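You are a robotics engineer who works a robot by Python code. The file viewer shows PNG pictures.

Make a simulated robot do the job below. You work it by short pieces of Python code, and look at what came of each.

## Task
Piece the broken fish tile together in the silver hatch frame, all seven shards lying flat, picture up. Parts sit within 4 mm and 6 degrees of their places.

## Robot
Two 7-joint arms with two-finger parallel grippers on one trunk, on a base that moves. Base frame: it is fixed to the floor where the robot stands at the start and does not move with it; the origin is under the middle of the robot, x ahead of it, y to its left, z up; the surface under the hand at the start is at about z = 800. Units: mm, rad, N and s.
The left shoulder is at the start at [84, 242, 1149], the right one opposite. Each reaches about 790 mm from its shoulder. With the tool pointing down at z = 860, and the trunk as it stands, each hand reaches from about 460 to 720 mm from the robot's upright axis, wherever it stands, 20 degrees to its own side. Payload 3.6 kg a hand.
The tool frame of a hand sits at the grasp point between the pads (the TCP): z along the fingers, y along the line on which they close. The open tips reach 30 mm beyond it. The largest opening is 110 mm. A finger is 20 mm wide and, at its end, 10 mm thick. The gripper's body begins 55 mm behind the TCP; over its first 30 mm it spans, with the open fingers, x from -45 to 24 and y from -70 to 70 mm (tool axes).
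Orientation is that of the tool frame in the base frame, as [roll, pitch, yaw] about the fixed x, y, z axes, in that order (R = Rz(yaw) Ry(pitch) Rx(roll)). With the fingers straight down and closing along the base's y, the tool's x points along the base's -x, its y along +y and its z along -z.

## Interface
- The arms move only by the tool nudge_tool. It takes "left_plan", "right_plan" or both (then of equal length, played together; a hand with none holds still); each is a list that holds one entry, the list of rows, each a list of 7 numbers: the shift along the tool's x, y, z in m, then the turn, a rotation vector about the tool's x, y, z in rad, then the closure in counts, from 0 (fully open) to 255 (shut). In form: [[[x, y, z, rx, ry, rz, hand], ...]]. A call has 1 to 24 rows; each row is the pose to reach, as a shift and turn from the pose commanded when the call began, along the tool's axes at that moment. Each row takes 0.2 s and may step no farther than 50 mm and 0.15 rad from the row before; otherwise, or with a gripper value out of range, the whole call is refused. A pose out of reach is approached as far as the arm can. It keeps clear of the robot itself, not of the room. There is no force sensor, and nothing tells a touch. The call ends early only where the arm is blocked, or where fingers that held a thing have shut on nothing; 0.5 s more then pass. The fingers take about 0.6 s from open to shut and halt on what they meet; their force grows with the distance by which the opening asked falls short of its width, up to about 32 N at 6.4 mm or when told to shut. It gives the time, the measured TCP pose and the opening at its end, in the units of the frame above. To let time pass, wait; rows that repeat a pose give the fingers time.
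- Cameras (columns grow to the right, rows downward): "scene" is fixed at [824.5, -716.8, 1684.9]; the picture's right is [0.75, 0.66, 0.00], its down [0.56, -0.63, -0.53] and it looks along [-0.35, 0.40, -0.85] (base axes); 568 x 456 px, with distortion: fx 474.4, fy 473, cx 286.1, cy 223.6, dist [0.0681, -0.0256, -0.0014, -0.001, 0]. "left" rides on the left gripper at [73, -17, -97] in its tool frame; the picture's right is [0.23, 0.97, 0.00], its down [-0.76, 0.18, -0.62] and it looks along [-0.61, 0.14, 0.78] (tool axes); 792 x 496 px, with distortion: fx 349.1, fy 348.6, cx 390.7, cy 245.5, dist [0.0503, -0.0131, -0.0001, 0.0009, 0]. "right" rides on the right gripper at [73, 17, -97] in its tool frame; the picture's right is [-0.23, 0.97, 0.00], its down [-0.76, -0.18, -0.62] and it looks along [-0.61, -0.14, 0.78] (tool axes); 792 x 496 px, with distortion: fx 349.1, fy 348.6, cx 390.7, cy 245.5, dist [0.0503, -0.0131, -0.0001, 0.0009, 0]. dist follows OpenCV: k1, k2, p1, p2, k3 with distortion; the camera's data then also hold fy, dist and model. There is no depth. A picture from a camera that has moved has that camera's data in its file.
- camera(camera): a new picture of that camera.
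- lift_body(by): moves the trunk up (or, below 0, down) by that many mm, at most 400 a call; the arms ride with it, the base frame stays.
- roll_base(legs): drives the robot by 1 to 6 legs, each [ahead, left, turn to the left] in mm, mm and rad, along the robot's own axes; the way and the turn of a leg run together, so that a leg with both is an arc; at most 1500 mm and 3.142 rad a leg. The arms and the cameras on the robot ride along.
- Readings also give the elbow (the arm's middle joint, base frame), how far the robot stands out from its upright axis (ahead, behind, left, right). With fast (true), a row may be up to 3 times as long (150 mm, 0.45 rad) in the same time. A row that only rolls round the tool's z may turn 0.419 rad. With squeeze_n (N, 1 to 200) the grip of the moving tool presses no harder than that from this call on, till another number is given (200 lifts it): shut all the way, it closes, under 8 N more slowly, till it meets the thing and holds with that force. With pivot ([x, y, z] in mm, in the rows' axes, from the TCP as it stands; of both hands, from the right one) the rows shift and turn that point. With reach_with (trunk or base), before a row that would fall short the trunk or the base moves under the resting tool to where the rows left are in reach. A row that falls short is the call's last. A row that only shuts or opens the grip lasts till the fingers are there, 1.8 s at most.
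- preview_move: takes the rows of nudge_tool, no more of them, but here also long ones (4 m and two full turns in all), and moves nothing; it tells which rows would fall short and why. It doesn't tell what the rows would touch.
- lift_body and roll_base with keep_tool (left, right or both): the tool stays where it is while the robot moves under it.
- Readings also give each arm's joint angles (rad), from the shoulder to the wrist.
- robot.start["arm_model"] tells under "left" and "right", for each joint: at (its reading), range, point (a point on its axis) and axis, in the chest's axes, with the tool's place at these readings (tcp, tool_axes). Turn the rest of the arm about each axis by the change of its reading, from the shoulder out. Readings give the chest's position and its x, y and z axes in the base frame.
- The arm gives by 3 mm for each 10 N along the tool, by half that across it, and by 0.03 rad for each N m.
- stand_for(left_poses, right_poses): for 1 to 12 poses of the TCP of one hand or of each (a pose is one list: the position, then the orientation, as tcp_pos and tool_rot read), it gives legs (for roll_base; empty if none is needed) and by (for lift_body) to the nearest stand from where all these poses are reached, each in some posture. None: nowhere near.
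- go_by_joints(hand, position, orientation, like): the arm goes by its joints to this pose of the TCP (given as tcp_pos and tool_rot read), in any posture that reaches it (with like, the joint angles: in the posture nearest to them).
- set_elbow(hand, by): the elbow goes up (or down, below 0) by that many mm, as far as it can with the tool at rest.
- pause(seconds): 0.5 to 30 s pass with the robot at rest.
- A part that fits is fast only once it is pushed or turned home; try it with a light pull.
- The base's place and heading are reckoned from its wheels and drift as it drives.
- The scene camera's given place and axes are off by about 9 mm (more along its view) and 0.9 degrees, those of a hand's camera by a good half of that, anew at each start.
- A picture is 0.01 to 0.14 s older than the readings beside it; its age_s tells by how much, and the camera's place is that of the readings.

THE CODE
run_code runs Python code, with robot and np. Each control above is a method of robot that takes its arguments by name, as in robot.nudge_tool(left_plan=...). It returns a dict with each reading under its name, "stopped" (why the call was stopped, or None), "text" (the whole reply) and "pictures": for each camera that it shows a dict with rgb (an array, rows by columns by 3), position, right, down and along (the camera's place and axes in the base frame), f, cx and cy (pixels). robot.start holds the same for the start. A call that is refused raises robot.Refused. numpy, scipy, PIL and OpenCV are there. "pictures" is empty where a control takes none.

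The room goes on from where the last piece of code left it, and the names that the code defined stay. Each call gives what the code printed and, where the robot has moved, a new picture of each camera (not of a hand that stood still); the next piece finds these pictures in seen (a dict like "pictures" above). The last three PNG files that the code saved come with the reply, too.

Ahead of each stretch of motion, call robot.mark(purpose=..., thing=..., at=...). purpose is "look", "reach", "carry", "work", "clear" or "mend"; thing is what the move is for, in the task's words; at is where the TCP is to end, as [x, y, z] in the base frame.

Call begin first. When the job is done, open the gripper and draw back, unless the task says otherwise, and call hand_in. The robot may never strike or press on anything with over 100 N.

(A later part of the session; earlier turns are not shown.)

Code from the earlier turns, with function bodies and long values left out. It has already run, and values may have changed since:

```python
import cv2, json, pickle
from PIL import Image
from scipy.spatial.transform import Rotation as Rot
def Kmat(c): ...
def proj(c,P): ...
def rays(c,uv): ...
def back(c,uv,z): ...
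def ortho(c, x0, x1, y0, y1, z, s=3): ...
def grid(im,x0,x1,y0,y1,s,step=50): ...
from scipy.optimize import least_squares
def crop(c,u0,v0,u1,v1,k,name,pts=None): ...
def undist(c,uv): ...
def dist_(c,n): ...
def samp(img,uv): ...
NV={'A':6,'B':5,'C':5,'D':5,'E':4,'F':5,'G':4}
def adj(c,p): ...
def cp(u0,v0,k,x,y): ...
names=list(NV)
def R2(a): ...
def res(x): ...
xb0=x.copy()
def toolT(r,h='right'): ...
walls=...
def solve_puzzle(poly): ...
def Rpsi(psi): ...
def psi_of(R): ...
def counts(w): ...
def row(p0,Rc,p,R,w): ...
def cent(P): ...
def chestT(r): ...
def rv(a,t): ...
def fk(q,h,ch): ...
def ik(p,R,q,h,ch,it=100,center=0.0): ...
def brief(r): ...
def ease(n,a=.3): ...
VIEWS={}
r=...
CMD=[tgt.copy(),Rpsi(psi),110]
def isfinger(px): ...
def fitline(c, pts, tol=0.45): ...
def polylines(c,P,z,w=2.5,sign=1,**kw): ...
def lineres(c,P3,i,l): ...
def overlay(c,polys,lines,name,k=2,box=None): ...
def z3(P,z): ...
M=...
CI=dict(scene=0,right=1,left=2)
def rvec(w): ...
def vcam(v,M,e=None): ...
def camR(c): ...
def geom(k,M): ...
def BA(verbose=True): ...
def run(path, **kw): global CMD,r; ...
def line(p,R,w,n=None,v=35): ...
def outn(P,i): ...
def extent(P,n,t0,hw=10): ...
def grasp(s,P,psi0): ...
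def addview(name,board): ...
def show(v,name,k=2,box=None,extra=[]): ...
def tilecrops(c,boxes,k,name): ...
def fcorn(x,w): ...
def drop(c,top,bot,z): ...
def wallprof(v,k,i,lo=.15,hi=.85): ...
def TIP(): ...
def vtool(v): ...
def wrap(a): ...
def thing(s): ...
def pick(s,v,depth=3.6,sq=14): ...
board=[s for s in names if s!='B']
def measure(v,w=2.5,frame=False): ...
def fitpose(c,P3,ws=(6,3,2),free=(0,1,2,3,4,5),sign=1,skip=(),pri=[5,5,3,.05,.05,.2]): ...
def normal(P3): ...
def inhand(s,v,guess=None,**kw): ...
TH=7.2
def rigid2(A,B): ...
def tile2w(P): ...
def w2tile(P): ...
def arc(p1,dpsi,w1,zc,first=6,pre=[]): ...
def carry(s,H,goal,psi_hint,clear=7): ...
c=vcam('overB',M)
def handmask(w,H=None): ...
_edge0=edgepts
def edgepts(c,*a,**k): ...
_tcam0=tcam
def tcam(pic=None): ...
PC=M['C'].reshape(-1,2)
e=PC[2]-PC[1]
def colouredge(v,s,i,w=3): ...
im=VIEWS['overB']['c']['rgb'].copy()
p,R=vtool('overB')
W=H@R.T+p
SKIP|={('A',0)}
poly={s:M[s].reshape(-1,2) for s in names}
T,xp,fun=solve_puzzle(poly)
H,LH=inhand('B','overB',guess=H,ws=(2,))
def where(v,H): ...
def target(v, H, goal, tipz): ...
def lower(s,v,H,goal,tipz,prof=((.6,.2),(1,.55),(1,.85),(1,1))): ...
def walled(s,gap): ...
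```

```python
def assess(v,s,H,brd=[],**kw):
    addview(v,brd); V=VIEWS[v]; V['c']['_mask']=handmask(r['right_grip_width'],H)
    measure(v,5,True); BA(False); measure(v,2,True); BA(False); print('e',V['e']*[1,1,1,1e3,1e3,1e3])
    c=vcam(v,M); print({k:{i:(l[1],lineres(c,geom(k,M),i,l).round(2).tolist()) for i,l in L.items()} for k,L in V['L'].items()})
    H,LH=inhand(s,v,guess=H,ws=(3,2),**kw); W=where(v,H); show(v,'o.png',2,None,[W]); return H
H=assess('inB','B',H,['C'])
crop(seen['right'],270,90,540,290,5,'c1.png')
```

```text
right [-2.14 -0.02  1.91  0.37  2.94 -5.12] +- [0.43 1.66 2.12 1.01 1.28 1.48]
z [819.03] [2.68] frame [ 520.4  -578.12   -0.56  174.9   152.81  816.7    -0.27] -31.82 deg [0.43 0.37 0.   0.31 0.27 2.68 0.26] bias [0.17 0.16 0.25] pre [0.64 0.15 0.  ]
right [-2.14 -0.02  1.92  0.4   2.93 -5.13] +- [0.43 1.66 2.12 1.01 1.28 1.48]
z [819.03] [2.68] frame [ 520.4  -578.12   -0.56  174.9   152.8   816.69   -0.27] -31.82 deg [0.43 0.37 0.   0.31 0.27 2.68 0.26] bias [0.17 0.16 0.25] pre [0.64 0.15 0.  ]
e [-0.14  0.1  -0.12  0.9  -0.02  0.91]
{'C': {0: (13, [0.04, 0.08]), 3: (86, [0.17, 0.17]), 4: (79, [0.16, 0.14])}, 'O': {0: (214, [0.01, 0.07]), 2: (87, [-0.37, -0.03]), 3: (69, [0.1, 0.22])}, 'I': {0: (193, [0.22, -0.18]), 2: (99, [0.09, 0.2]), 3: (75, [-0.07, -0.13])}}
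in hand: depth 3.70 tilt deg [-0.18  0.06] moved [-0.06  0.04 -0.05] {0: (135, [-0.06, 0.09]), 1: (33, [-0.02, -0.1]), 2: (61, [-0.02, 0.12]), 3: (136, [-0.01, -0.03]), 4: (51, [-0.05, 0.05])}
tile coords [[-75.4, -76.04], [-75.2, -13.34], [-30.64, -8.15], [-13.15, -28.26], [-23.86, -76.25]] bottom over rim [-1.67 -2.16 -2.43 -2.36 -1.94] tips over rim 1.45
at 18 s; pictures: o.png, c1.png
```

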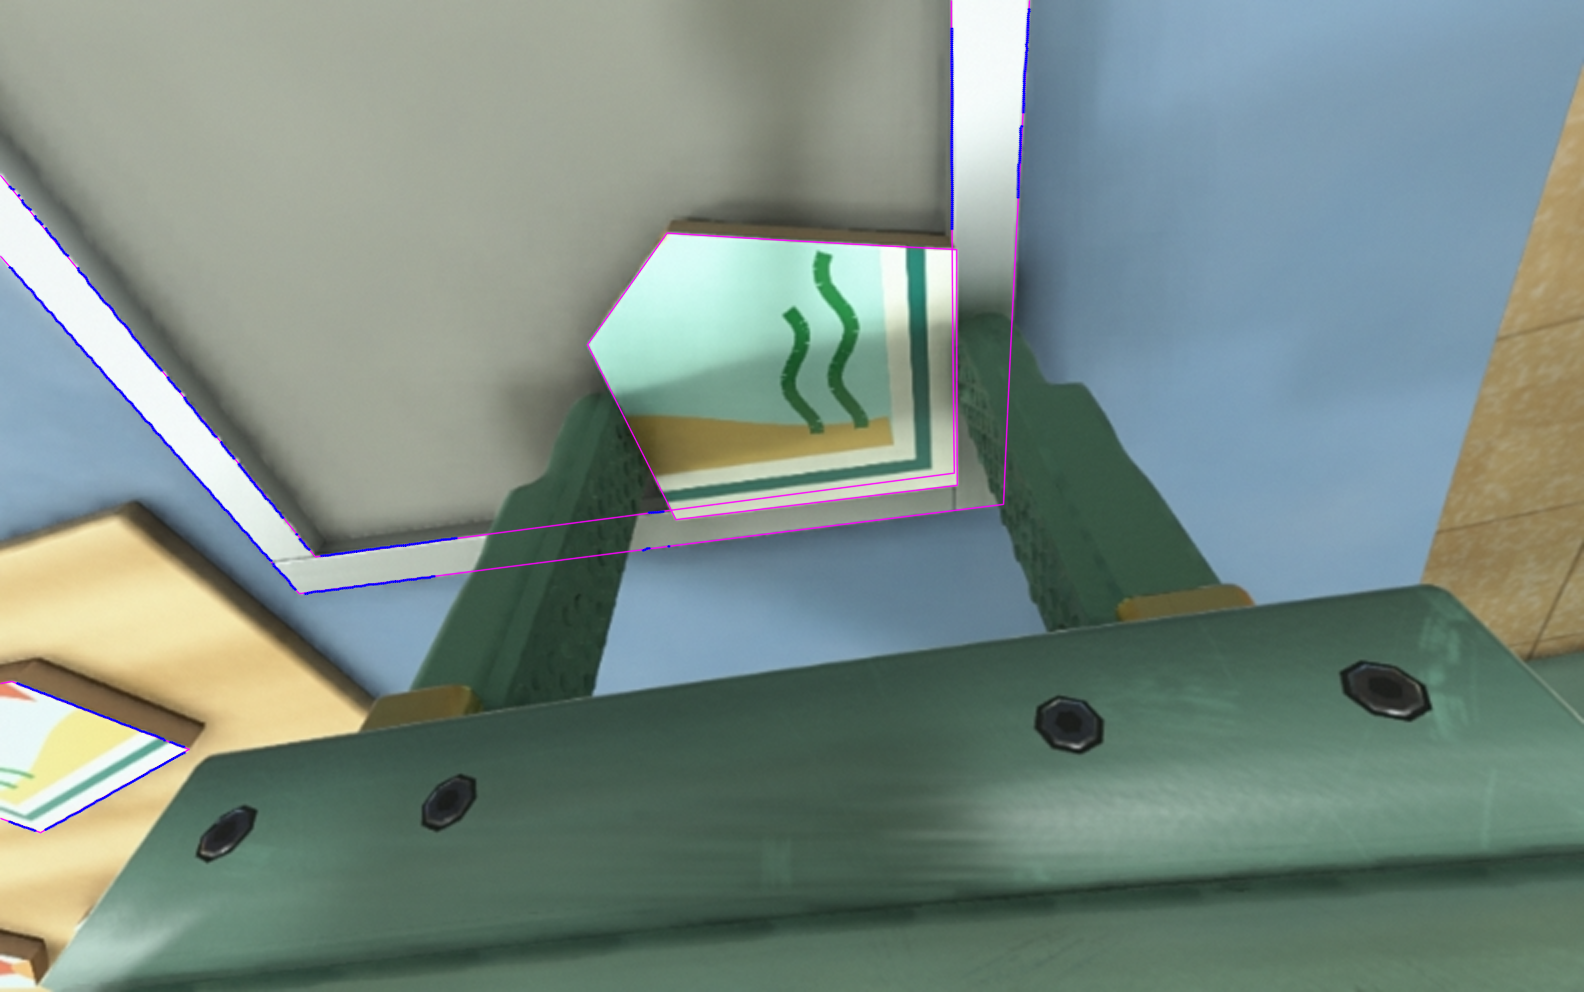

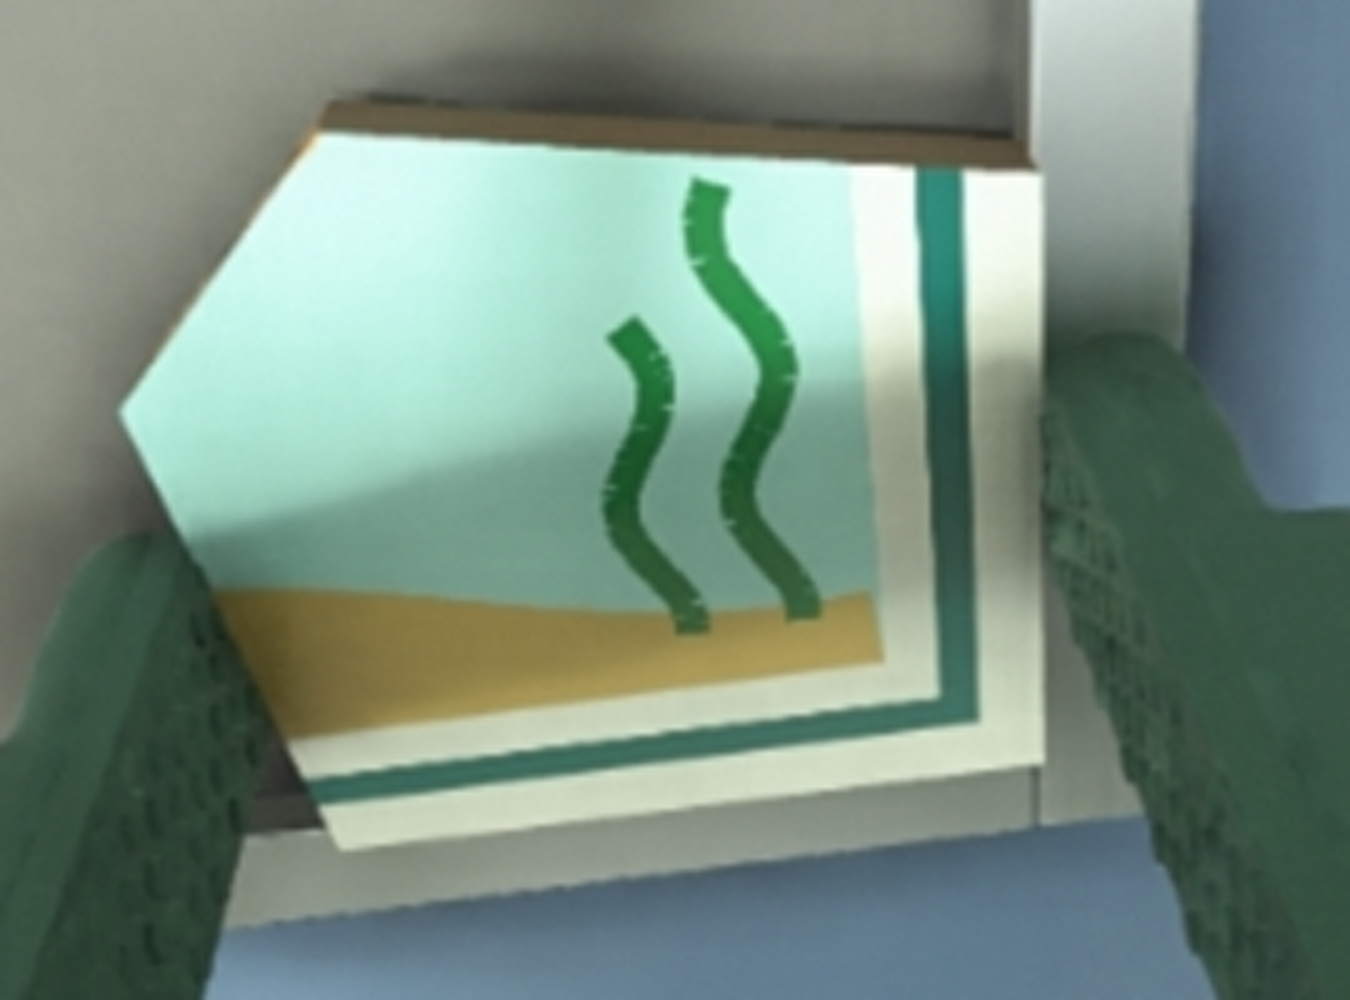

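```python
def release(s,v,H,goal,tipz=.2,dw=9):
    d,an=target(v,H,goal,tipz); w=r['right_grip_width']
    robot.mark(purpose='carry',thing=thing(s)+', set down in the silver hatch frame',at=(CMD[0]+d).tolist())
    q=(CMD[0]+d,rvec([0,0,an])@CMD[1])
    run([(*q,0),(*q,0),(*q,w+dw)])
release('B','inB',H,walled('B',.3))
```

```text
correction [-0.65  0.48 -1.25] 0.21 deg
t 19.5 stop None tcp [ 453.2 -587.5  844.9] psi 152.04 tilt [-1.27 -4.53] w 74.9 q [1.15, 1.398, -1.241, 1.644, 1.911, -1.571, -1.946] chest [84.9, -81.7, 1152.3] base [20.7, -83.7, -0.003]
  read-cmd [-0.02  0.36  2.81] [-4.53  1.27 -0.67] []
at 19 s; pictures: scene, right
```

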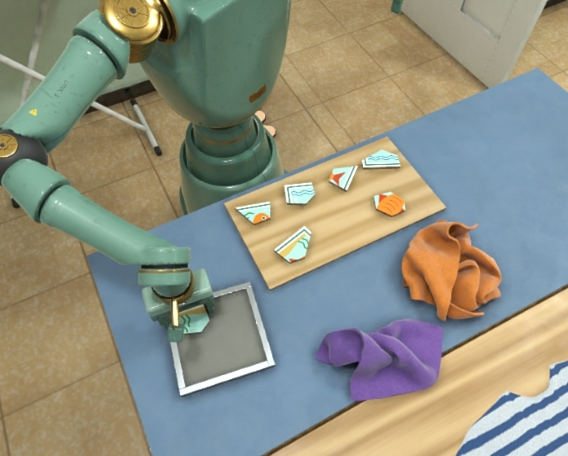

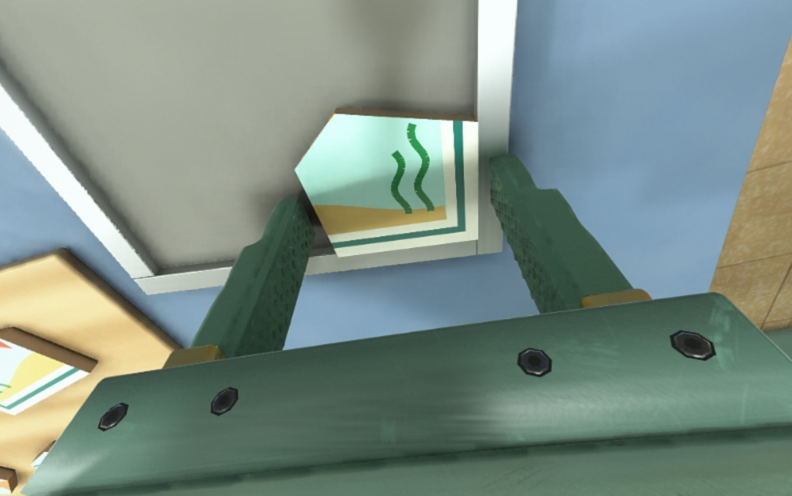

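```python
PLACED={}
def placed(v,s,guess,ws=(5,2.5,2),**kw):
    c=vcam(v,M); W,L,rs=fitpose(c,guess,ws=ws,**kw)
    print(s,'lies at',w2tile(W).round(2).tolist(),'top over rim',W[:,2]-M['fr'][5],rs); return W,L
def after(v,s,H,brd=[],**kw):
    addview(v,brd); V=VIEWS[v]; p,R=vtool(v); W=H@R.T+p; W[:,2]=M['fr'][5]+2.5
    V['c']['_mask']=handmask(r['right_grip_width'],(W-p)@R)
    measure(v,5,True); BA(False); measure(v,2,True); BA(False)
    V['c']['_mask']=handmask(r['right_grip_width'])
    p,R=vtool(v); W=H@R.T+p; W[:,2]=M['fr'][5]+2.5
    W,L=placed(v,s,W,**kw); PLACED[s]=w2tile(W); overlay(vcam(v,M),[W,geom('I',M)],list(L.values()),'o.png',2); return W
W=after('relB','B',H,['C'])
```

```text
right [-2.14 -0.04  1.85  0.56  3.1  -5.13] +- [0.4  1.66 2.12 0.92 1.26 1.46]
z [818.96] [2.67] frame [ 520.22 -578.12   -0.56  174.89  152.81  816.63   -0.27] -31.84 deg [0.4  0.34 0.   0.3  0.27 2.67 0.26] bias [0.17 0.16 0.25] pre [0.64 0.16 0.  ]
right [-2.14 -0.04  1.85  0.53  3.11 -5.13] +- [0.4  1.66 2.12 0.92 1.26 1.46]
z [818.96] [2.67] frame [ 520.22 -578.12   -0.56  174.89  152.81  816.63   -0.27] -31.84 deg [0.4  0.34 0.   0.3  0.27 2.67 0.26] bias [0.17 0.16 0.25] pre [0.64 0.16 0.  ]
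B lies at [[-75.63, -76.2], [-75.87, -13.5], [-31.35, -7.99], [-13.72, -27.99], [-24.1, -76.05]] top over rim [3.31 3.24 3.35 3.41 3.44] {0: (134, [-0.05, 0.09]), 1: (83, [-0.03, -0.05]), 2: (62, [0.0, 0.08]), 3: (137, [-0.01, -0.03]), 4: (67, [-0.04, 0.04])}
at 19 s; pictures: o.png
```

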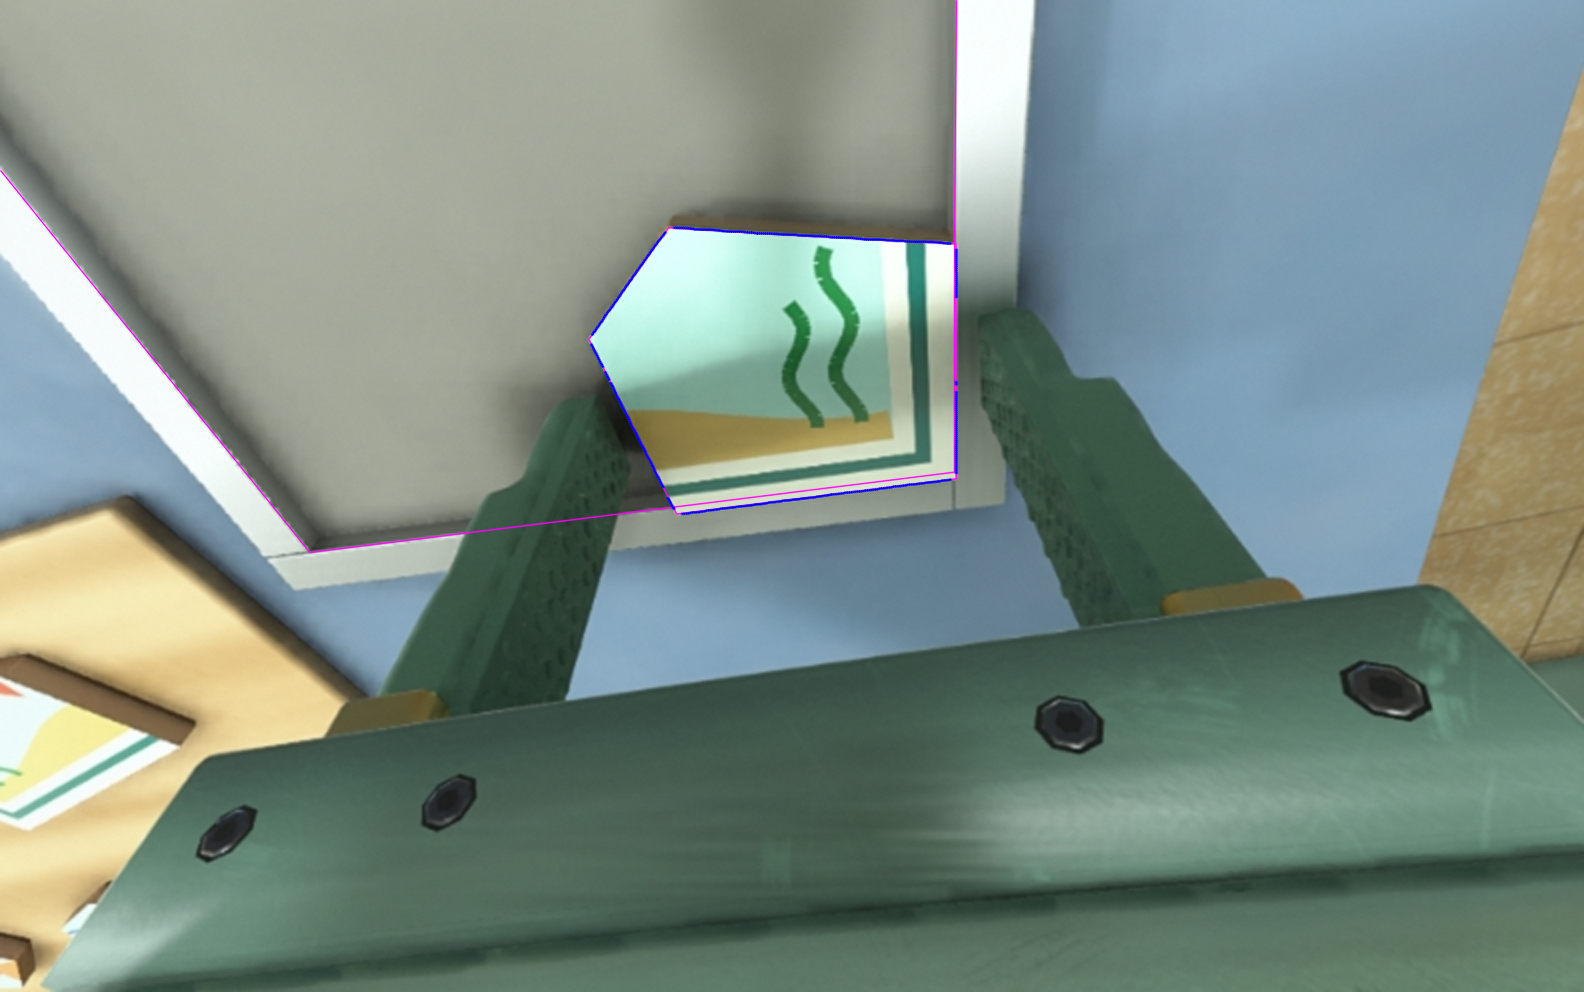

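```python
for v in('overB','inB','relB'):
    p,R=vtool(v); print(v,(p+R@TIP())[2]-M['fr'][5],p-VIEWS[v]['cmd'][0],Rot.from_matrix(R@VIEWS[v]['cmd'][1].T).as_rotvec()*1e3)
print(np.arange(-3,20)); print(wallprof('relB','C',3)); print(wallprof('relB','I',3,.8,.95))
def goto(s,psi0,z=866):
    gc,gpsi,gw=grasp(s,M[s].reshape(-1,2),np.radians(psi0)); dpsi=gpsi-psi_of(CMD[1]); print(gc,np.degrees([gpsi,dpsi]),gw)
    gc=gc-(Rpsi(gpsi)@TIP())[:2]
    path=arc([*gc,z],dpsi,gw+14,890,first=9)
    pv=robot.preview_move(right_plan=[[row(CMD[0],CMD[1],*q) for q in path]])['text']; print(pv)
    if 'every row' not in pv: return
    robot.mark(purpose='reach',thing=thing(s),at=[*gc.tolist(),843]); run(path)
goto('F',137)
```

```text
overB 11.669444332025478 [ 1.37 -0.12  1.43] [-6.27 -2.28 -0.94]
inB 1.4750271992319313 [ 1.31 -0.73  1.85] [-4.24  5.37 -4.55]
relB 1.145113541169394 [ 1.19 -0.51  2.77] [-6.39  1.88  0.1 ]
[-3 -2 -1  0  1  2  3  4  5  6  7  8  9 10 11 12 13 14 15 16 17 18 19]
[221 221 224 172 103 103 102  99  94  84  62  54 116 131 151 167 177 186 192 195 197 198 200]
[194 195 207 157  97  91  88  84  88 104 113 121 130 136 141 144 147 151 154 156 157 157 157]
  wedge 4.9 deg, overlap -20.26240720200036 12.912188797564397 wide side 1.0
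[ 426.04 -219.41] [139.74 -12.34] 66.25649010443476
every row is in reach
t 22.9 stop None tcp [ 426.1 -219.1  865.5] psi 139.61 tilt [-0.38  1.1 ] w 78.3 q [1.384, 0.684, -1.477, 2.101, 1.887, -1.941, -0.405] chest [86.8, -80.9, 1154.2] base [20.6, -83.7, -0.003]
  read-cmd [-0.34  1.1  -0.5 ] [ 1.1   0.38 -2.34] []
at 23 s; pictures: scene, right
```

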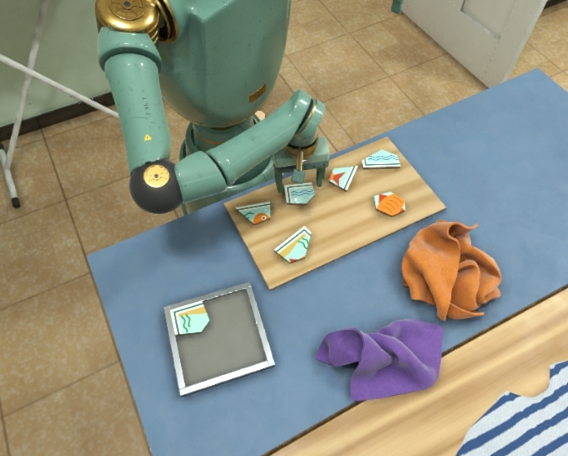

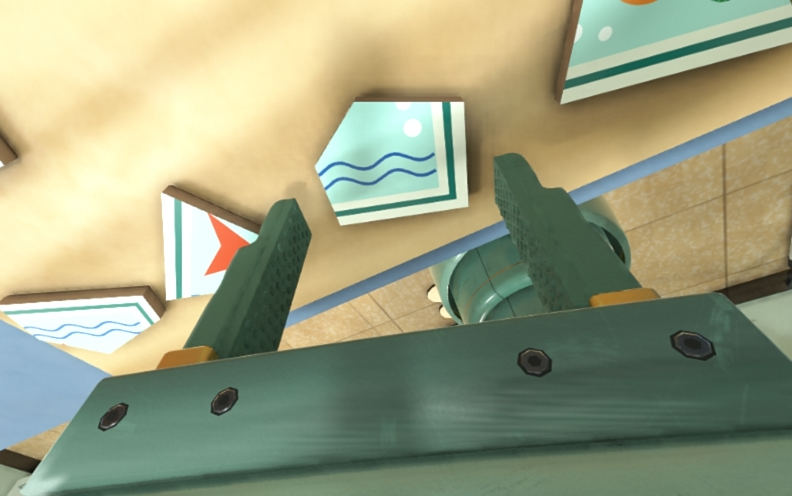

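```python
TH=8.0
def look(v,brd,w=6):
    addview(v,brd); V=VIEWS[v]; V['c']['_mask']=handmask(r['right_grip_width'])
    measure(v,w); BA(False); measure(v,2); BA(False); c=vcam(v,M); print('e',V['e']*[1,1,1,1e3,1e3,1e3])
    rs={k:{i:(l[1],(lineres(c,geom(k,M),i,l)-M['bias'][1]).round(2).tolist()) for i,l in L.items()} for k,L in V['L'].items()}; print(rs); show(v,'hov.png'); return rs
def good(rs,s): return len(rs[s])>=NV[s]-1 and max(abs(x) for v in rs[s].values() for x in v[1])<.7
def gripped(v,s,**kw):
    global board
    board=[b for b in board if b!=s]; addview(v,board); VIEWS[v]['c']['_mask']=handmask(r['right_grip_width'])
    H,L=inhand(s,v,**kw); overlay(tcam(),[H],list(L.values()),'o.png',4,(250,60,560,310)); return H
rs=look('hovF',board)
if good(rs,'F'): pick('F','hovF',depth=3.0)
```

```text
right [-2.03 -0.32  1.37 -0.23  4.35 -6.1 ] +- [0.31 1.65 2.09 0.86 1.03 1.16]
z [819.08] [2.66] frame [ 520.23 -578.19   -0.56  175.18  153.06  816.64   -0.28] -31.82 deg [0.39 0.33 0.   0.26 0.23 2.66 0.25] bias [0.17 0.18 0.26] pre [ 0.62  0.34 -0.  ]
right [-2.05 -0.35  1.32 -0.3   4.48 -6.26] +- [0.31 1.65 2.09 0.85 1.02 1.15]
z [819.1] [2.66] frame [ 520.26 -578.21   -0.56  175.21  153.08  816.65   -0.27] -31.82 deg [0.39 0.33 0.   0.26 0.23 2.66 0.25] bias [0.17 0.17 0.25] pre [ 0.66  0.36 -0.  ]
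e [ 0.1  -0.62 -0.45 -0.38 -0.25  6.25]
{'A': {}, 'C': {}, 'D': {0: (134, [0.12, 0.13]), 1: (17, [0.05, 0.08]), 2: (27, [-0.1, 0.01]), 3: (58, [-0.03, 0.11]), 4: (26, [0.3, 0.06])}, 'E': {0: (102, [0.09, -0.0]), 1: (79, [0.08, -0.01]), 3: (19, [0.06, -0.02])}, 'F': {0: (53, [-0.05, -0.05]), 1: (69, [-0.03, 0.01]), 2: (100, [-0.02, -0.05]), 3: (98, [-0.01, -0.02]), 4: (123, [0.0, -0.07])}, 'G': {0: (90, [0.02, -0.02]), 3: (232, [0.06, 0.06])}}
  wedge 4.8 deg, overlap -20.19560004420481 12.843145260095298 wide side 1.0
shift [ -0.24   0.98 -23.64] -0.1673324416548251 width 66.19408703560913
t 25.1 stop None tcp [ 425.7 -220.9  843.8] psi 139.78 tilt [-1.03 -1.22] w 65.7 q [1.326, 0.679, -1.484, 2.072, 1.812, -1.909, -0.447] chest [86.9, -80.9, 1154.2] base [20.6, -83.7, -0.003]
  read-cmd [-0.5  -1.68  1.44] [-1.21  1.03  3.58] []
at 25 s; pictures: scene, right, hov.png
```

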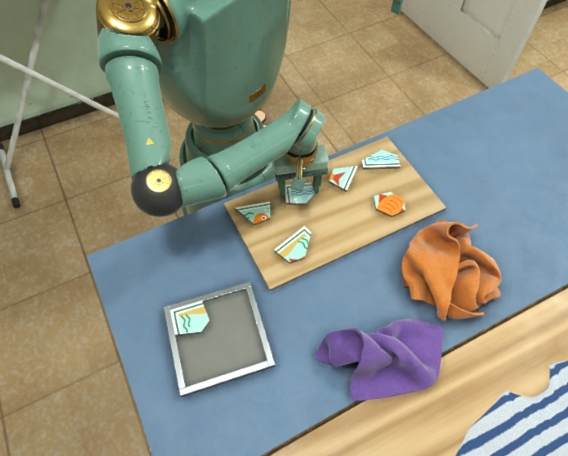

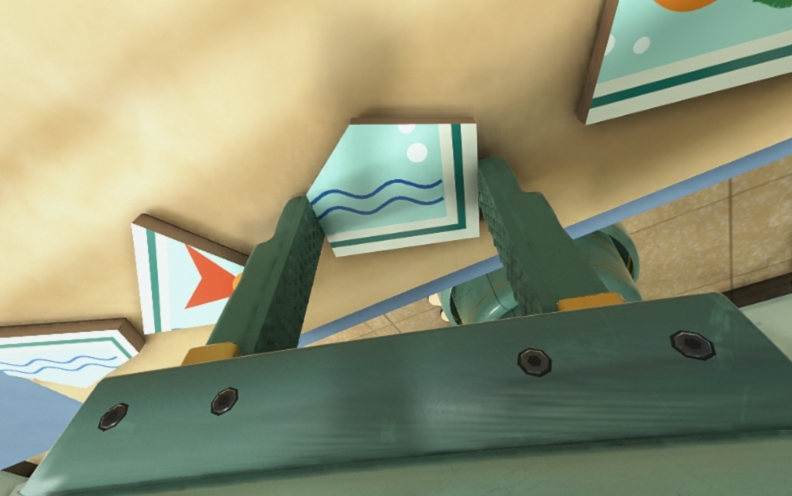

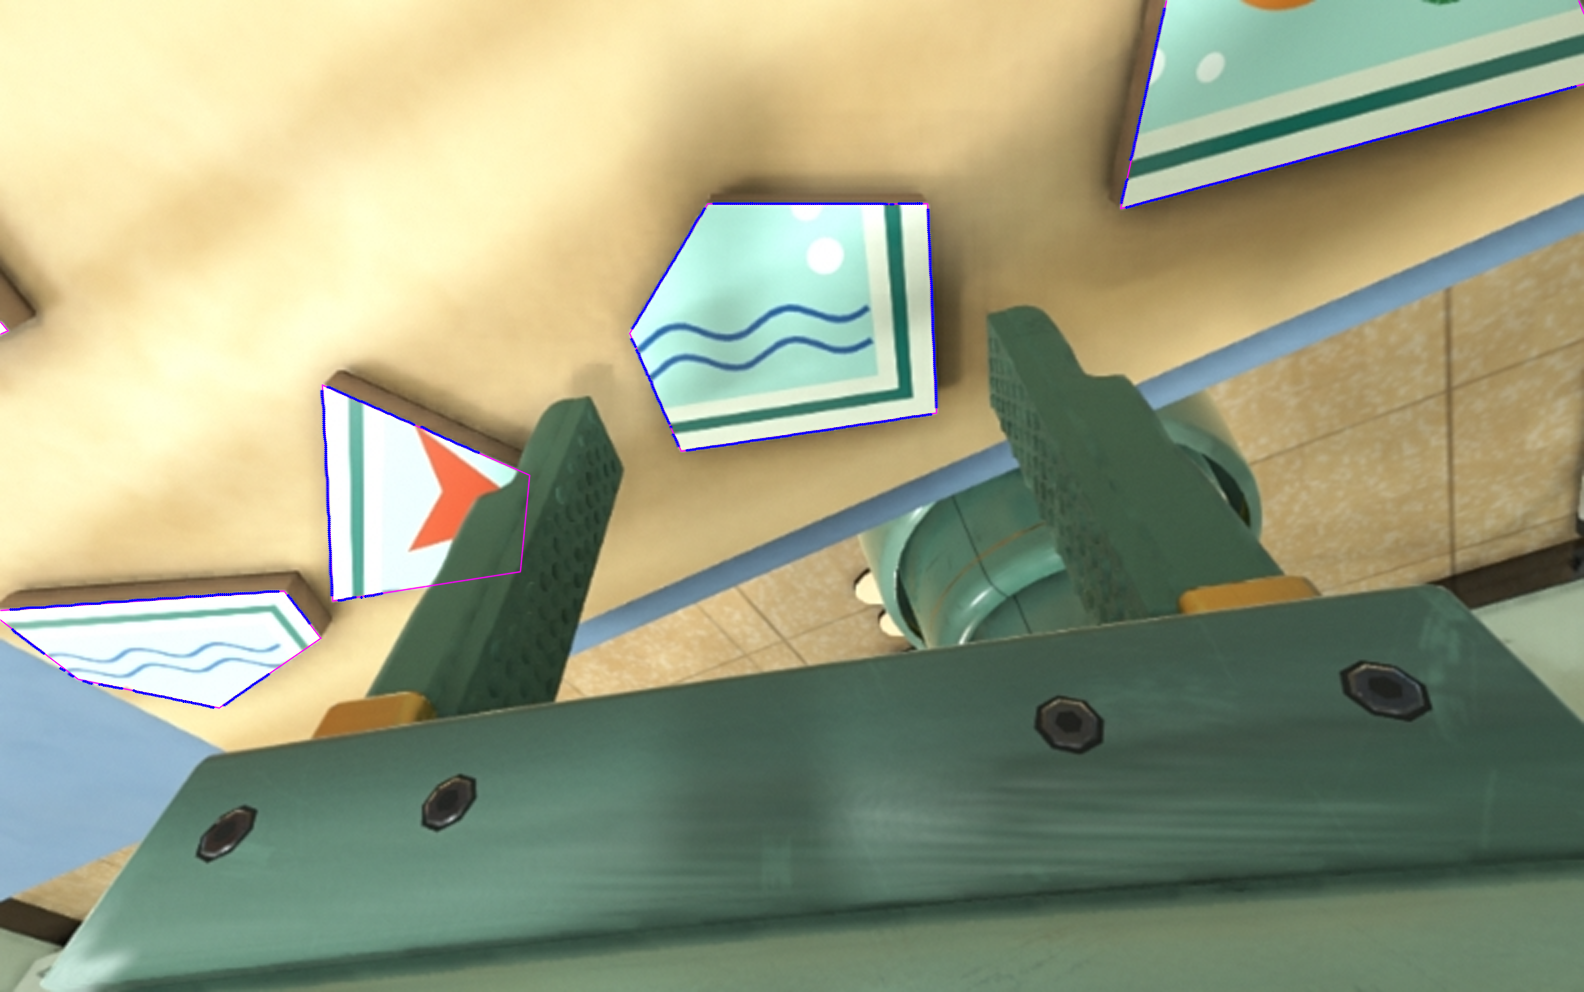

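```python
import inspect
def BA(verbose=True):
    keys=list(M); vs=[v for v in VIEWS if any(VIEWS[v]['L'].values())]; sz=[len(M[k]) for k in keys]; of=np.cumsum([0]+sz); n0=of[-1]
    def unpack(x): return {k:x[of[i]:of[i+1]] for i,k in enumerate(keys)},x[n0:].reshape(-1,6)
    cache={}; M0={k:M[k].copy() for k in names}
    def vres(v,m,e,G):
        V=VIEWS[v]; c=None; r=[]; ck=m[V['cam']].tobytes()+e.tobytes()+m['pre'].tobytes()+m['bias'].tobytes()
        for k,L in V['L'].items():
            if not L: continue
            P=G[k]; key=ck+P.tobytes(); got=cache.setdefault((v,k),{})
            if key not in got:
                c=c or vcam(v,m,e)
                if len(got)>400: got.clear()
                got[key]=np.concatenate([(lineres(c,P,i,l)-m['bias'][CI[V['cam']]]*(k in NV))/(.12+.1*(k not in NV)+.5/np.sqrt(l[1])) for i,l in L.items()])
            r.append(got[key])
        return np.concatenate(r)
    def rs(x):
        m,E=unpack(x); G={k:geom(k,m) for k in names+['I','O']}; a=np.concatenate([vres(v,m,E[i],G) for i,v in enumerate(vs)])
        r=[a*np.sqrt(2/(np.sqrt(1+a*a)+1))]
        r+=[(E/[.9,.9,.9,.002,.002,.003]).ravel(),m['scene']/[6,6,10,.009,.009,.009],m['right']/[3,3,5,.006,.006,.006],m['left']/[3,3,5,.006,.006,.006],m['pre']/[2,2,.003],m['bias']/.3,m['fr'][6:]/.1]+[(m[k]-M0[k])/20 for k in names]
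        return np.concatenate(r)
    x0=np.r_[np.concatenate([M[k] for k in keys]),np.concatenate([VIEWS[v]['e'] for v in vs])]
    so=least_squares(rs,x0,x_scale='jac',max_nfev=12,ftol=1e-4); m,E=unpack(so.x)
    for k in keys: M[k]=m[k].copy()
    G={k:geom(k,m) for k in names+['I','O']}; u=np.array([1,1,1,1e3,1e3,1e3])
    for i,v in enumerate(vs):
        VIEWS[v]['e']=E[i].copy(); a=vres(v,m,E[i],G)
        if verbose: print(v,len(a),'rms %.2f'%np.sqrt(np.mean(a*a)),E[i]*u)
    print('right',M['right']*u,'z',M['z'],'frame',M['fr'],'%.2f deg'%np.degrees(M['fr'][2]),'tip',TIP())
H=gripped('gripF','F')
measure('gripF',4); BA(False); measure('gripF',2); BA()
H,L=inhand('F','gripF',guess=H,ws=(3,2))
def depth(H): return (TIP()-H[0])@normal(H)
def resolve():
    global poly,T,xp
    poly={s:M[s].reshape(-1,2) for s in names}; T,xp,fun=solve_puzzle(poly); print('puzzle gap, half size',xp[21:],np.abs(fun).max())
resolve()
if depth(H)>1.9: carry('F',H,walled('F',1.0),-32,clear=4)
```

```text
in hand: depth 3.28 tilt deg [ 0.01 -0.15] moved [-0.61 -0.05 -0.98] {0: (14, [0.01, -0.06]), 1: (76, [0.03, -0.02]), 2: (112, [-0.1, 0.11]), 3: (58, [-0.06, 0.04]), 4: (138, [0.04, -0.02])}
right [-2.   -0.47  1.23 -0.43  4.83 -6.45] z [819.12] frame [ 520.44 -578.27   -0.55  175.32  153.19  816.71   -0.02] -31.79 deg tip [-0.3   0.15 26.79]
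start 56 rms 0.44 [-0.48 -0.09 -0.22 -1.96  1.   -0.57]
rolled 54 rms 0.43 [-0.29  0.01  0.37 -0.2   0.28 -2.31]
aboveB 36 rms 0.28 [ 0.51 -0.18  0.15  2.35 -0.35 -2.94]
scene0 66 rms 0.48 [-0.13  0.02  0.14 -0.17  0.31 -1.96]
left0 54 rms 0.36 [ 0.62  0.14 -0.33  1.   -0.06  0.92]
left1 24 rms 0.40 [-0.62 -0.06  0.25 -0.66 -0.26 -1.42]
hovB 22 rms 0.18 [-0.02 -0.18 -0.4  -0.13 -0.43 -0.13]
gripB 16 rms 0.39 [ 0.43  0.45 -0.65  0.29 -0.08 -0.06]
overB 14 rms 0.51 [-0.07  0.25  1.07  0.43  0.05 -1.1 ]
inB 18 rms 0.54 [-0.34  0.43 -0.13  1.13  0.2   0.13]
relB 18 rms 0.36 [ 0.36  0.22  0.44 -0.11 -0.27  0.99]
hovF 30 rms 0.30 [ 0.22 -0.38 -0.29 -0.87  0.16  7.36]
gripF 18 rms 0.37 [-0.21 -0.62 -0.41 -0.38  0.05  0.64]
right [-2.   -0.47  1.23 -0.44  4.85 -6.46] z [819.11] frame [ 520.44 -578.27   -0.55  175.32  153.19  816.7    -0.02] -31.79 deg tip [-0.3   0.15 26.79]
in hand: depth 3.28 tilt deg [ 0.   -0.14] moved [ 0.12  0.12 -0.01] {0: (14, [0.01, -0.06]), 1: (76, [0.03, -0.02]), 2: (112, [-0.1, 0.11]), 3: (58, [-0.06, 0.04]), 4: (138, [0.04, -0.02])}
puzzle gap, half size [ 0.97 76.03] 0.41574553167980266
to [ 587.58 -569.62] 852.2079528066455 -29.49266542575108 -169.0661448764638
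every row is in reach
t 30.4 stop None tcp [ 587.8 -570.1  851.8] psi -29.43 tilt [ 4.65 -1.94] w 65.7 q [1.482, 0.953, -1.477, 1.025, 1.995, -1.646, 1.079] chest [86.8, -81.2, 1154.3] base [20.6, -83.7, -0.003]
  read-cmd [ 0.22 -0.48 -0.41] [-1.94 -4.64  1.15] []
at 30 s; pictures: scene, right, o.png
```

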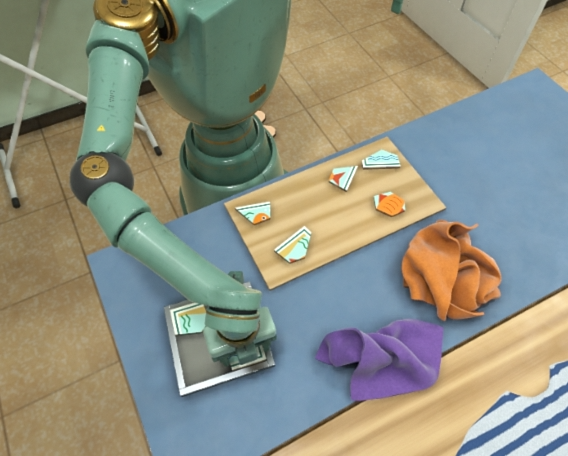

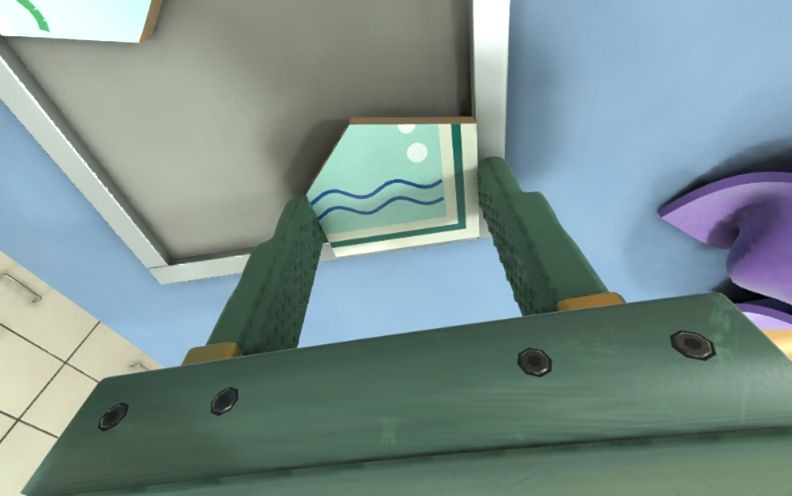

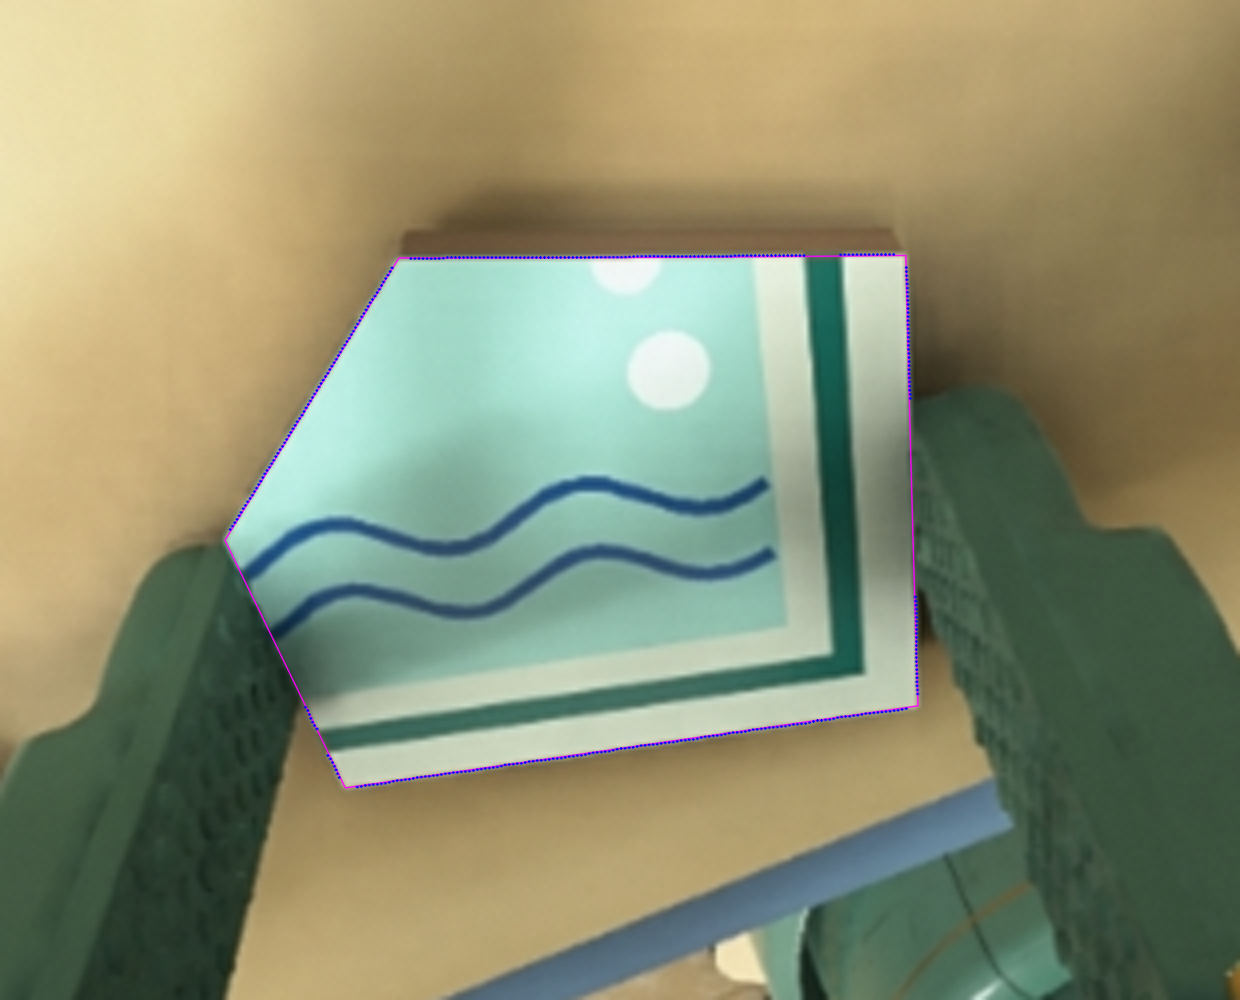

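```python
TOP=3.4
def pw(s): return z3(tile2w(PLACED[s]),M['fr'][5]+TOP)
def placedmask(v,skip=None):
    c=vcam(v,M); m=np.zeros((496,792),np.uint8)
    for s in PLACED:
        if s==skip: continue
        P=pw(s); Q=np.vstack([P[i]+(P[(i+1)%len(P)]-P[i])*np.linspace(0,1,12)[:,None] for i in range(len(P))])
        uv=proj(c,np.vstack([Q,Q-[0,0,TOP]])); uv=uv[uv[:,0]>-3e3]
        if len(uv)>2: cv2.fillConvexPoly(m,cv2.convexHull(uv.round().astype(np.int32)),1)
    return cv2.dilate(m,np.ones((7,7),np.uint8))>0
def assess(v,s,H,brd=[],**kw):
    addview(v,brd); V=VIEWS[v]; hm=handmask(r['right_grip_width'],H)
    for w in(6,2):
        V['c']['_mask']=hm|placedmask(v); measure(v,w,True); BA(False)
    print('e',V['e']*[1,1,1,1e3,1e3,1e3])
    c=vcam(v,M); print({k:{i:(l[1],lineres(c,geom(k,M),i,l).round(2).tolist()) for i,l in L.items()} for k,L in V['L'].items()})
    H,LH=inhand(s,v,guess=H,ws=(3,2),**kw); W=where(v,H); show(v,'o.png',2,None,[W]+[pw(t) for t in PLACED]); return H
H=assess('overF','F',H)
```

```text
right [-1.98 -0.33  1.34 -0.41  4.6  -6.07] z [818.93] frame [ 520.28 -578.12   -0.55  175.26  153.13  816.5    -0.02] -31.80 deg tip [-0.47  0.1  26.79]
right [-1.99 -0.3   1.37 -0.23  4.64 -6.05] z [818.91] frame [ 520.27 -578.08   -0.55  175.25  153.12  816.49   -0.03] -31.80 deg tip [-0.49  0.09 26.81]
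e [ 0.42 -0.58  2.03  0.27 -0.51 -0.89]
{'O': {0: (62, [-0.24, -0.1]), 1: (77, [-0.11, 0.16]), 2: (229, [0.19, 0.27])}, 'I': {0: (100, [0.38, 0.02]), 1: (65, [-0.05, -0.02]), 2: (248, [-0.19, -0.41])}}
in hand: depth 3.35 tilt deg [ 0.1  -0.05] moved [-0.15 -0.11 -0.05] {0: (11, [-0.19, -0.08]), 1: (76, [0.12, -0.03]), 2: (112, [-0.08, 0.08]), 3: (47, [-0.14, 0.07]), 4: (138, [0.02, 0.06])}
tile coords [[76.19, 11.13], [43.24, 8.34], [19.46, 32.11], [27.13, 74.71], [76.09, 74.74]] bottom over rim [4.23 4.13 4.08 4.15 4.29] tips over rim 8.85
at 30 s; pictures: o.png
```

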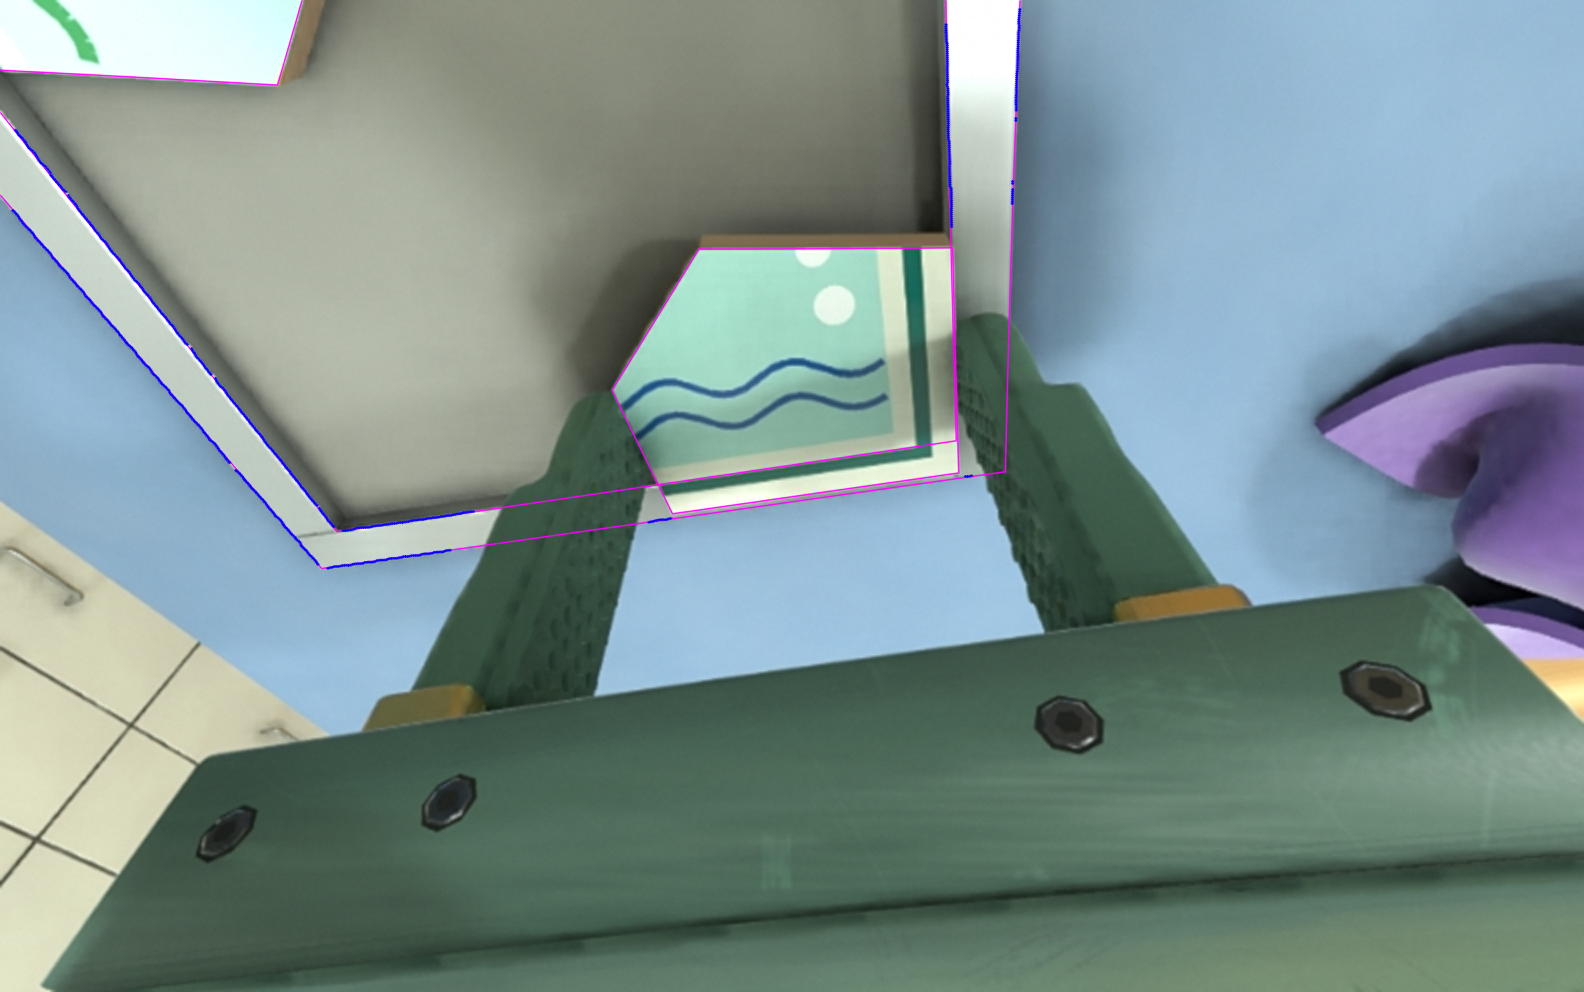

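```python
lower('F','overF',H,walled('F',1.1),1.3)
```

```text
correction [-0.24  0.97 -7.55] -0.06 deg
t 31.3 stop None tcp [ 586.6 -570.1  845.3] psi -29.31 tilt [ 5.63 -0.19] w 65.7 q [1.468, 0.948, -1.477, 1.018, 1.988, -1.63, 1.07] chest [87.0, -81.0, 1154.2] base [20.6, -83.7, -0.003]
  read-cmd [-0.74 -1.45  0.64] [-0.2  -5.63  4.29] []
at 31 s; pictures: scene, right
```

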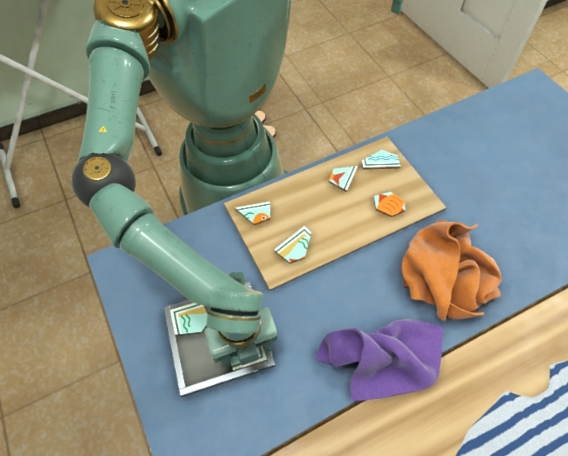

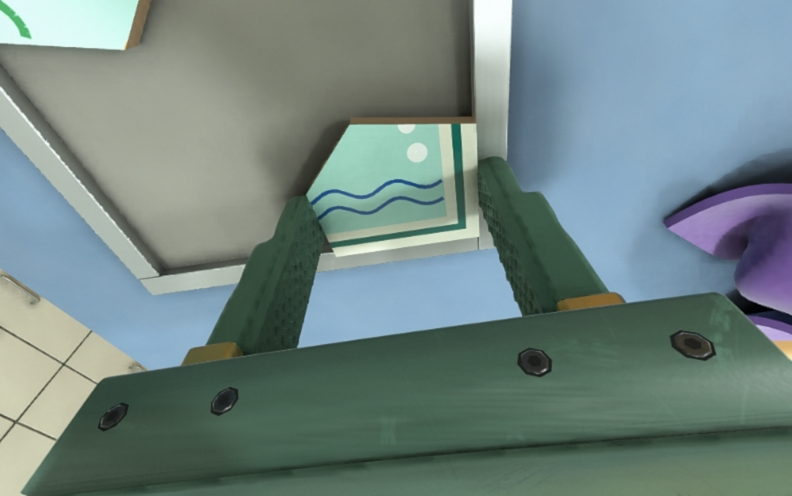

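```python
H=assess('inF','F',H)
```

```text
right [-2.1  -0.23  1.41 -0.14  4.88 -6.03] z [818.96] frame [ 520.32 -577.93   -0.55  175.21  153.07  816.54   -0.03] -31.79 deg tip [-0.54  0.01 26.8 ]
right [-2.1  -0.23  1.41 -0.13  4.88 -6.04] z [818.96] frame [ 520.32 -577.93   -0.55  175.21  153.07  816.54   -0.03] -31.79 deg tip [-0.54  0.01 26.8 ]
e [-0.15 -0.65  0.05  0.88 -0.33 -0.22]
{'O': {0: (35, [-0.15, -0.04]), 1: (228, [-0.07, 0.1]), 2: (215, [0.15, 0.38])}, 'I': {0: (74, [0.23, -0.03]), 1: (70, [0.04, -0.07]), 2: (229, [-0.2, -0.23])}}
in hand: depth 3.32 tilt deg [ 0.14 -0.04] moved [-0.05 -0.09  0.01] {0: (13, [-0.09, -0.03]), 1: (76, [0.09, -0.05]), 2: (111, [-0.09, 0.1]), 3: (44, [-0.08, 0.04]), 4: (138, [0.03, 0.01])}
tile coords [[75.41, 12.27], [42.47, 9.42], [18.64, 33.14], [26.22, 75.75], [75.18, 75.88]] bottom over rim [-2.57 -2.6  -2.59 -2.52 -2.47] tips over rim 2.14
at 31 s; pictures: o.png
```

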